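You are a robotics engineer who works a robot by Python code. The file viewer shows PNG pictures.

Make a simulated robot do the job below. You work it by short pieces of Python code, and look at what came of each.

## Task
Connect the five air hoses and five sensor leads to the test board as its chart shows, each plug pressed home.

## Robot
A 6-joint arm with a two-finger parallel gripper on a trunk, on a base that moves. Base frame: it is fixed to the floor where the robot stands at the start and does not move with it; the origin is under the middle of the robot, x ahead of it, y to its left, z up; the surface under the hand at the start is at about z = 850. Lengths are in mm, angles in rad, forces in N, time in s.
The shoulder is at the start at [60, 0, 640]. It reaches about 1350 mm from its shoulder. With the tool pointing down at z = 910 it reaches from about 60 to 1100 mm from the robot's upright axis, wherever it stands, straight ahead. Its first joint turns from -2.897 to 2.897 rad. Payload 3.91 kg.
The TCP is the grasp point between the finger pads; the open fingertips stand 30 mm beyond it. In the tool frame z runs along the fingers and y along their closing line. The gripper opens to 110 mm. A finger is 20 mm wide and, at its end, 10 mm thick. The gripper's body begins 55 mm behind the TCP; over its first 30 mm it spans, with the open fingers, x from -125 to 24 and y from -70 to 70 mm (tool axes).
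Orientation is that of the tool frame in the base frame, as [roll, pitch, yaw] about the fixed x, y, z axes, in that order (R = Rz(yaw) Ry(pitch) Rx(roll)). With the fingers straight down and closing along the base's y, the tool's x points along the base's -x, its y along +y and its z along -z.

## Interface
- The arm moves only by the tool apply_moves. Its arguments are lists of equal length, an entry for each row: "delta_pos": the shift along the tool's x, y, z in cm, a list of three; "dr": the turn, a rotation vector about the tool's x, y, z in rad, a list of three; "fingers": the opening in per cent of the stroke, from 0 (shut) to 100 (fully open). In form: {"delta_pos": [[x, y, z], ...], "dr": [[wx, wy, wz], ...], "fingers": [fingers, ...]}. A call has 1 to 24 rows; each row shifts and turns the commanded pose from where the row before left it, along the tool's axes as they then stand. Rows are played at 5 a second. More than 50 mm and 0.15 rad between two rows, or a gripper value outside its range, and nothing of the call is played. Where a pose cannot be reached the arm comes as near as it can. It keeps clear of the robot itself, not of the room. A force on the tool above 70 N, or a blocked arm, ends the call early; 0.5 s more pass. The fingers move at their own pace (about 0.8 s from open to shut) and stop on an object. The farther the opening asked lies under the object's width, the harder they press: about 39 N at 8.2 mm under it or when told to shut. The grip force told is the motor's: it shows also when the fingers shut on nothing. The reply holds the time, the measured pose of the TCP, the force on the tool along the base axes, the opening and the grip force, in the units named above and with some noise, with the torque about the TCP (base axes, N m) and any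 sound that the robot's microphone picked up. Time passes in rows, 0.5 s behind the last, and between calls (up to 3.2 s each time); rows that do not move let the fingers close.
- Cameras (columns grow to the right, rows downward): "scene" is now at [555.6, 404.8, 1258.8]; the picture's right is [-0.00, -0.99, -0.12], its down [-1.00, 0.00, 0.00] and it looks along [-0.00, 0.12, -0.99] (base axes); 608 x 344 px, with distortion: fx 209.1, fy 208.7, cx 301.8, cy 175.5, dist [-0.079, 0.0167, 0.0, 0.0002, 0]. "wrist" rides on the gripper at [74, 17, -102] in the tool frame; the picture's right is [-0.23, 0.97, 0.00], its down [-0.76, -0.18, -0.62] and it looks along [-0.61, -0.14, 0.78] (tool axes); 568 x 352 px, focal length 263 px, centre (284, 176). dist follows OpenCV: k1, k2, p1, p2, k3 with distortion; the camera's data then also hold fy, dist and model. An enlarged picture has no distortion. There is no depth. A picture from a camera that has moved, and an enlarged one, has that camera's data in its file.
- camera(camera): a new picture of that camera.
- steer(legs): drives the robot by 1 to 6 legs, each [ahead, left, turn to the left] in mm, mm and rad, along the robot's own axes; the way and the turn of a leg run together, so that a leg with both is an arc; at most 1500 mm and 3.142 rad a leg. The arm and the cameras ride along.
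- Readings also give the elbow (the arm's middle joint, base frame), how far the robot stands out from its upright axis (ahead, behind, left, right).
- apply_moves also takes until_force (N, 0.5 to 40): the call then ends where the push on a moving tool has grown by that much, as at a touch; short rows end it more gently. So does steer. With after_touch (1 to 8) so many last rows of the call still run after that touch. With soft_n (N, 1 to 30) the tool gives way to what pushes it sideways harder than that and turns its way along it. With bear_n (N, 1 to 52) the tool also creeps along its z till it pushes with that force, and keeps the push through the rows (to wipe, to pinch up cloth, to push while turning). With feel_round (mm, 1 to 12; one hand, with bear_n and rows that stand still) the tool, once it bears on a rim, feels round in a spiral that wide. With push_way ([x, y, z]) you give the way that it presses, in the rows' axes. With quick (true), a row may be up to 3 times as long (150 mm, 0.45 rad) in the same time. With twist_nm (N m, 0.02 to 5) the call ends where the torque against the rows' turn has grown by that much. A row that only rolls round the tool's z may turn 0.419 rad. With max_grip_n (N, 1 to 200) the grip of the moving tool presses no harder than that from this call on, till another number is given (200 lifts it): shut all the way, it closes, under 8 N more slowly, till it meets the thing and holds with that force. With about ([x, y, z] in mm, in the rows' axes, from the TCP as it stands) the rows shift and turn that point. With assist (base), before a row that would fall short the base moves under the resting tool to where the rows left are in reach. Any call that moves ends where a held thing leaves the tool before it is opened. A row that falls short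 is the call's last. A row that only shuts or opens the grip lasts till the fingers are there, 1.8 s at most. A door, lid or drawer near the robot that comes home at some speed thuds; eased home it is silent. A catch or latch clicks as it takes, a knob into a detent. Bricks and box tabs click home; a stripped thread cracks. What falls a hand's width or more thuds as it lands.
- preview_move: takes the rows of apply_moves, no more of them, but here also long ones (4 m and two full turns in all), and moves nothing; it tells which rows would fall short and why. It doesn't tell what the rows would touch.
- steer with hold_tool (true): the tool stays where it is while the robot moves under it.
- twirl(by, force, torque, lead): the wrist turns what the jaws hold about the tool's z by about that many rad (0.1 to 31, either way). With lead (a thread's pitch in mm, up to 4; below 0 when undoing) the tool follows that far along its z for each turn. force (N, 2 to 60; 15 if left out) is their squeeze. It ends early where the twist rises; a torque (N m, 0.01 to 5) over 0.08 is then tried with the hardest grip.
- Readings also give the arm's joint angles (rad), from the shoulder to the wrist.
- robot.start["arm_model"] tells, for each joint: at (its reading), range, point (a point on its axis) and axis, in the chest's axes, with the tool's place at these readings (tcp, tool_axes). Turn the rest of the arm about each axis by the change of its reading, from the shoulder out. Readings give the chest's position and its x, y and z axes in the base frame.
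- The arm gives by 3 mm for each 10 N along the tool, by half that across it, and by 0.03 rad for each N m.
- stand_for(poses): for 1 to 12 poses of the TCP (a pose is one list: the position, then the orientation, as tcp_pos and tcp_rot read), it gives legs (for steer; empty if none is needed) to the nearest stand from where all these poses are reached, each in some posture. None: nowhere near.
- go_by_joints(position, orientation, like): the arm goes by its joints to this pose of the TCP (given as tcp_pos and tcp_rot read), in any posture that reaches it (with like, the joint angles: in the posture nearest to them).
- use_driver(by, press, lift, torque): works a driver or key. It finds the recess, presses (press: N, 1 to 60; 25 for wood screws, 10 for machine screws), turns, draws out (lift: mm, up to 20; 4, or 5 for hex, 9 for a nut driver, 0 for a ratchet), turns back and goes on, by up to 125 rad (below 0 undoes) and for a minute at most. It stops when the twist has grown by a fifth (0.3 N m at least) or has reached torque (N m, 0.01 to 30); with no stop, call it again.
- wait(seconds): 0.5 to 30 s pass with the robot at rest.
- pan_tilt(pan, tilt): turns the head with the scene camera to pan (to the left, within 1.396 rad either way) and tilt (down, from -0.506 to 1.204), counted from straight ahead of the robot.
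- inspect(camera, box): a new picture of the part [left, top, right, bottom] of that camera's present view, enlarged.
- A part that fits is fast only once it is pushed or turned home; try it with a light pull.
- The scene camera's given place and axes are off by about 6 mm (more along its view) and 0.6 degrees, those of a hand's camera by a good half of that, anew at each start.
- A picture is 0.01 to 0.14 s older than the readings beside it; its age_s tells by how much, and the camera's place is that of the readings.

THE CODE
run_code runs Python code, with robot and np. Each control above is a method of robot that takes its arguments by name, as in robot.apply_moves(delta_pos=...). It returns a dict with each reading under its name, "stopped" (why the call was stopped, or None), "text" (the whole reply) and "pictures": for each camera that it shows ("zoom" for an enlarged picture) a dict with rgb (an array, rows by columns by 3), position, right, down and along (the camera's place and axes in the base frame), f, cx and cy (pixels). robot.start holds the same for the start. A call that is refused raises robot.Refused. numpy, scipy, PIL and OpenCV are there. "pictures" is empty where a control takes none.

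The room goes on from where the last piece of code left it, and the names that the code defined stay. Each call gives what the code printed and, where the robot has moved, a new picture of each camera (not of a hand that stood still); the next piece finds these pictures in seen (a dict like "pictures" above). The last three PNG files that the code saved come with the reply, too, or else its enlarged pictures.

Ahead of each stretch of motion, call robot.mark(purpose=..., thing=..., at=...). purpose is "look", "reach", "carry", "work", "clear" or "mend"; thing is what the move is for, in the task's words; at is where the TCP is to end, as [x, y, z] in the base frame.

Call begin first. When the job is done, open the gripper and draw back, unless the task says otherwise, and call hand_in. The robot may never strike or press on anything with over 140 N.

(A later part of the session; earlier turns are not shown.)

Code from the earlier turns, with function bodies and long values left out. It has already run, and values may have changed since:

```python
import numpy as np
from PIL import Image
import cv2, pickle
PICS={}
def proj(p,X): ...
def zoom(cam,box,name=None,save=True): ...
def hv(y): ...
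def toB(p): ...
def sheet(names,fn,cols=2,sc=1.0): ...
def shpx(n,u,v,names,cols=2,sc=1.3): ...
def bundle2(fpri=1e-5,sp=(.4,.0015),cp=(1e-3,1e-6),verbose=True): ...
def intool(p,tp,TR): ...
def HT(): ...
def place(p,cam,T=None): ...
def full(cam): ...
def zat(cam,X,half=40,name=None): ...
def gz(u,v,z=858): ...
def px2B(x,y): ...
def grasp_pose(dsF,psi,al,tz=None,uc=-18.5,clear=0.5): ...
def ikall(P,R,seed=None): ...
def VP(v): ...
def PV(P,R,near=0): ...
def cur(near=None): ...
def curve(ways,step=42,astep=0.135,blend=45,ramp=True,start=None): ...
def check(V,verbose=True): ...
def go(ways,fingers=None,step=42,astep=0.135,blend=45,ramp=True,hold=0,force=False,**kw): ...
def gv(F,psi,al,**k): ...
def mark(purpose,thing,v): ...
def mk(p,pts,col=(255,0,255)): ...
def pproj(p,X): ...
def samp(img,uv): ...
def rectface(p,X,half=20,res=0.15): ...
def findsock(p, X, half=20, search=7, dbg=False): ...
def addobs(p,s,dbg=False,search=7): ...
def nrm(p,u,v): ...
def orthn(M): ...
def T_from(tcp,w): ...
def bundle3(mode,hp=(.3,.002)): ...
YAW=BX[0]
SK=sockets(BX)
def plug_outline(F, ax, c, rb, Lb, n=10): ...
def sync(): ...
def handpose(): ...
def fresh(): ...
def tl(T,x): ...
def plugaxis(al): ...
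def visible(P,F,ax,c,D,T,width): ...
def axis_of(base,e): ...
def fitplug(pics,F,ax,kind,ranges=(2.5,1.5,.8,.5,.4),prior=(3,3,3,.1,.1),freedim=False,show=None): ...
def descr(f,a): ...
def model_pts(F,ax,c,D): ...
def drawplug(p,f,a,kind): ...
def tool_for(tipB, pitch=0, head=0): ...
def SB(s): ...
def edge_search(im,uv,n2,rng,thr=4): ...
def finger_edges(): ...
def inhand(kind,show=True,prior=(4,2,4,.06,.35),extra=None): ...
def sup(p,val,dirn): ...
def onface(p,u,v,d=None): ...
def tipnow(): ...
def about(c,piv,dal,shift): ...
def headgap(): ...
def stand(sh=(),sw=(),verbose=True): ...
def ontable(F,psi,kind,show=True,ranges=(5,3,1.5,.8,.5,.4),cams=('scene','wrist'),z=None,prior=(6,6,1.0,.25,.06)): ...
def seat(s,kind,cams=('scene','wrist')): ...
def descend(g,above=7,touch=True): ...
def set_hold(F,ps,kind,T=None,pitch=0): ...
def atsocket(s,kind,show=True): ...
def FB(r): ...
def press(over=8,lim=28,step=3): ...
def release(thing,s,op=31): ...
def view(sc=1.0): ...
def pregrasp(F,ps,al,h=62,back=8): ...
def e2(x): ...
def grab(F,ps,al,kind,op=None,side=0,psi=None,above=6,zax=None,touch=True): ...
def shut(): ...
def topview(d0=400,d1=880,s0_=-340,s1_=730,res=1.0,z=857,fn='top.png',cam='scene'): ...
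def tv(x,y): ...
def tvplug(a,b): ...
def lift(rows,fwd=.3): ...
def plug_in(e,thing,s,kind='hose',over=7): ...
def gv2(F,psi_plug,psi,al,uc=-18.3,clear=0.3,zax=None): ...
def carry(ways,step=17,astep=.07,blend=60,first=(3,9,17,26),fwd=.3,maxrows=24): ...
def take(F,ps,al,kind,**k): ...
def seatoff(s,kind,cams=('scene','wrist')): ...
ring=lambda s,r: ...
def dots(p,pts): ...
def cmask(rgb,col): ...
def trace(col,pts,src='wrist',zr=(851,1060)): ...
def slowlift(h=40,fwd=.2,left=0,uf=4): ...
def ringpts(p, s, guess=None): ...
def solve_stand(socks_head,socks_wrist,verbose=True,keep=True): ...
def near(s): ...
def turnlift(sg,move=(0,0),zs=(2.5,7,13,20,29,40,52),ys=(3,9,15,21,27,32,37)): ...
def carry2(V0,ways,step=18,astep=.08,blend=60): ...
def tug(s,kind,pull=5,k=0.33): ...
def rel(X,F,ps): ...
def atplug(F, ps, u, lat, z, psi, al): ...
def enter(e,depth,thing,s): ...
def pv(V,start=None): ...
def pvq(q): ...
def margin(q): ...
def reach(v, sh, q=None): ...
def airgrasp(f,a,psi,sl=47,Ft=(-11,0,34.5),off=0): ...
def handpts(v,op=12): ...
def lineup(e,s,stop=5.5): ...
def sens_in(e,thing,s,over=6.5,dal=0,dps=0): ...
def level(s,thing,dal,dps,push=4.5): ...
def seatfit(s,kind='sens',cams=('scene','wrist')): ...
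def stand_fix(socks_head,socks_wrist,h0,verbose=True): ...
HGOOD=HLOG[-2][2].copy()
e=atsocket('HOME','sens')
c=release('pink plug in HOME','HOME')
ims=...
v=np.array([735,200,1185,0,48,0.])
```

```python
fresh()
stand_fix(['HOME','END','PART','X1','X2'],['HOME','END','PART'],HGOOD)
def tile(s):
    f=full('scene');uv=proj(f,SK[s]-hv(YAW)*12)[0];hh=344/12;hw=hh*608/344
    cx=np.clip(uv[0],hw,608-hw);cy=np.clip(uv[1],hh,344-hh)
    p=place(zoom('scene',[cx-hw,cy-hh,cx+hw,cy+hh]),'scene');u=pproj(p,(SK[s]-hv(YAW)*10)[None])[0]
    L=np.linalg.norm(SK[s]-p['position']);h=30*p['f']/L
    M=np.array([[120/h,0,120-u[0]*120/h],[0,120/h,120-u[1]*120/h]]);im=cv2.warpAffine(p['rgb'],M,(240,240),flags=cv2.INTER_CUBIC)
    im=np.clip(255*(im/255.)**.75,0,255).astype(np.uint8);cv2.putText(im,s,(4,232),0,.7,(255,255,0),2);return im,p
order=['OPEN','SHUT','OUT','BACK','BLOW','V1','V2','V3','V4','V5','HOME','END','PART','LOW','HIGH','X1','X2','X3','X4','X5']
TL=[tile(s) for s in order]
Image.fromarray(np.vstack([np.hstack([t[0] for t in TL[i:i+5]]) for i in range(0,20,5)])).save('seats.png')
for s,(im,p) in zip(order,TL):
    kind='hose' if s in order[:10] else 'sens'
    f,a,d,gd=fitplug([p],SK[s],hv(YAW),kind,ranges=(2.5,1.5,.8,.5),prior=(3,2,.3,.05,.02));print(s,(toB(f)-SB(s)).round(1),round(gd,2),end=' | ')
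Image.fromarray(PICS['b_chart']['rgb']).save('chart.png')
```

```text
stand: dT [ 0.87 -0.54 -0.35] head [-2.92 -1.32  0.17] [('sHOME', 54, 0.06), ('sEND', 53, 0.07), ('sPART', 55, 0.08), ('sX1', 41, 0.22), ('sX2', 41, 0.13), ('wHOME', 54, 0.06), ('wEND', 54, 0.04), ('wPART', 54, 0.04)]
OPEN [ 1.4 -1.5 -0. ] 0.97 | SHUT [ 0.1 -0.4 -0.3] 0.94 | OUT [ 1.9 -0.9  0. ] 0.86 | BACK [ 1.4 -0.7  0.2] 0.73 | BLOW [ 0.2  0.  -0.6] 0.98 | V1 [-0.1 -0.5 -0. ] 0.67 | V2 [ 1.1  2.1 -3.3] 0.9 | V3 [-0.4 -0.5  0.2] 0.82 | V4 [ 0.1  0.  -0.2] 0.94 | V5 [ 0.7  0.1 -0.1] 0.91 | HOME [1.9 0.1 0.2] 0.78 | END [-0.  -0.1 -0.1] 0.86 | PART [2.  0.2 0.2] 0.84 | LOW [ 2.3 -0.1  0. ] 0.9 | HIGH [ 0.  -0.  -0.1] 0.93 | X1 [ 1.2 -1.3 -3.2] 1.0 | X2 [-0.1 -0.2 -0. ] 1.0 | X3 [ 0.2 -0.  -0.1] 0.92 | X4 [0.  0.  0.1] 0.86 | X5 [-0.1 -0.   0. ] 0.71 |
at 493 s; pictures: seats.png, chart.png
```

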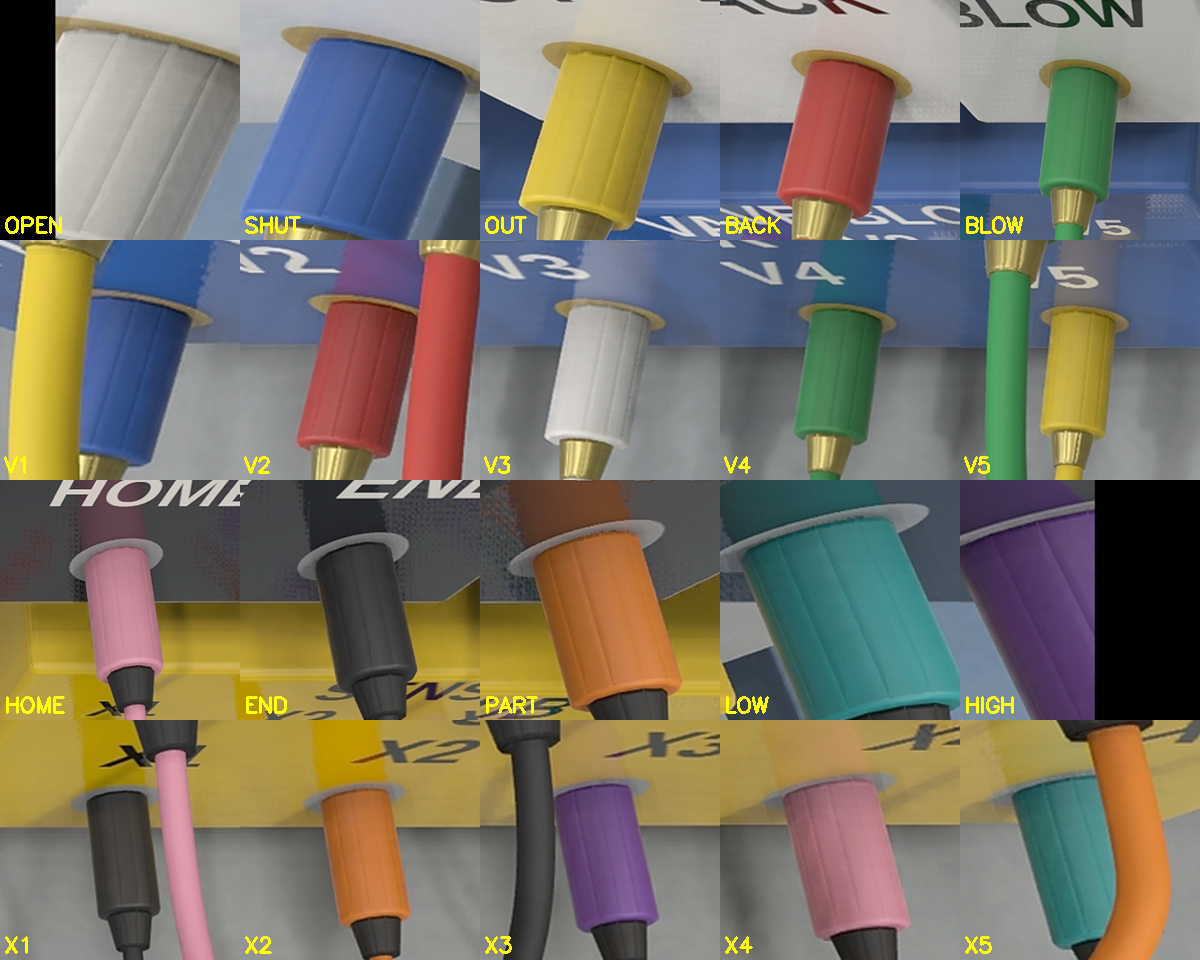

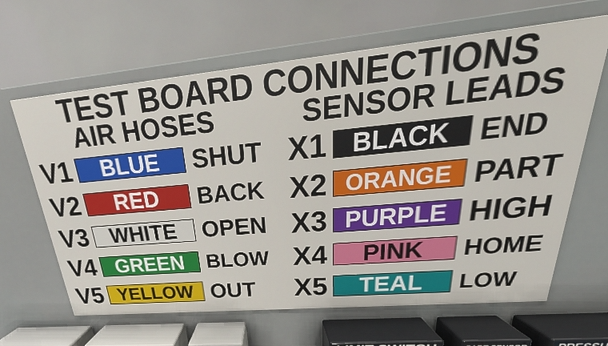

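Request:
hand_in()

```text
Handed in.
```

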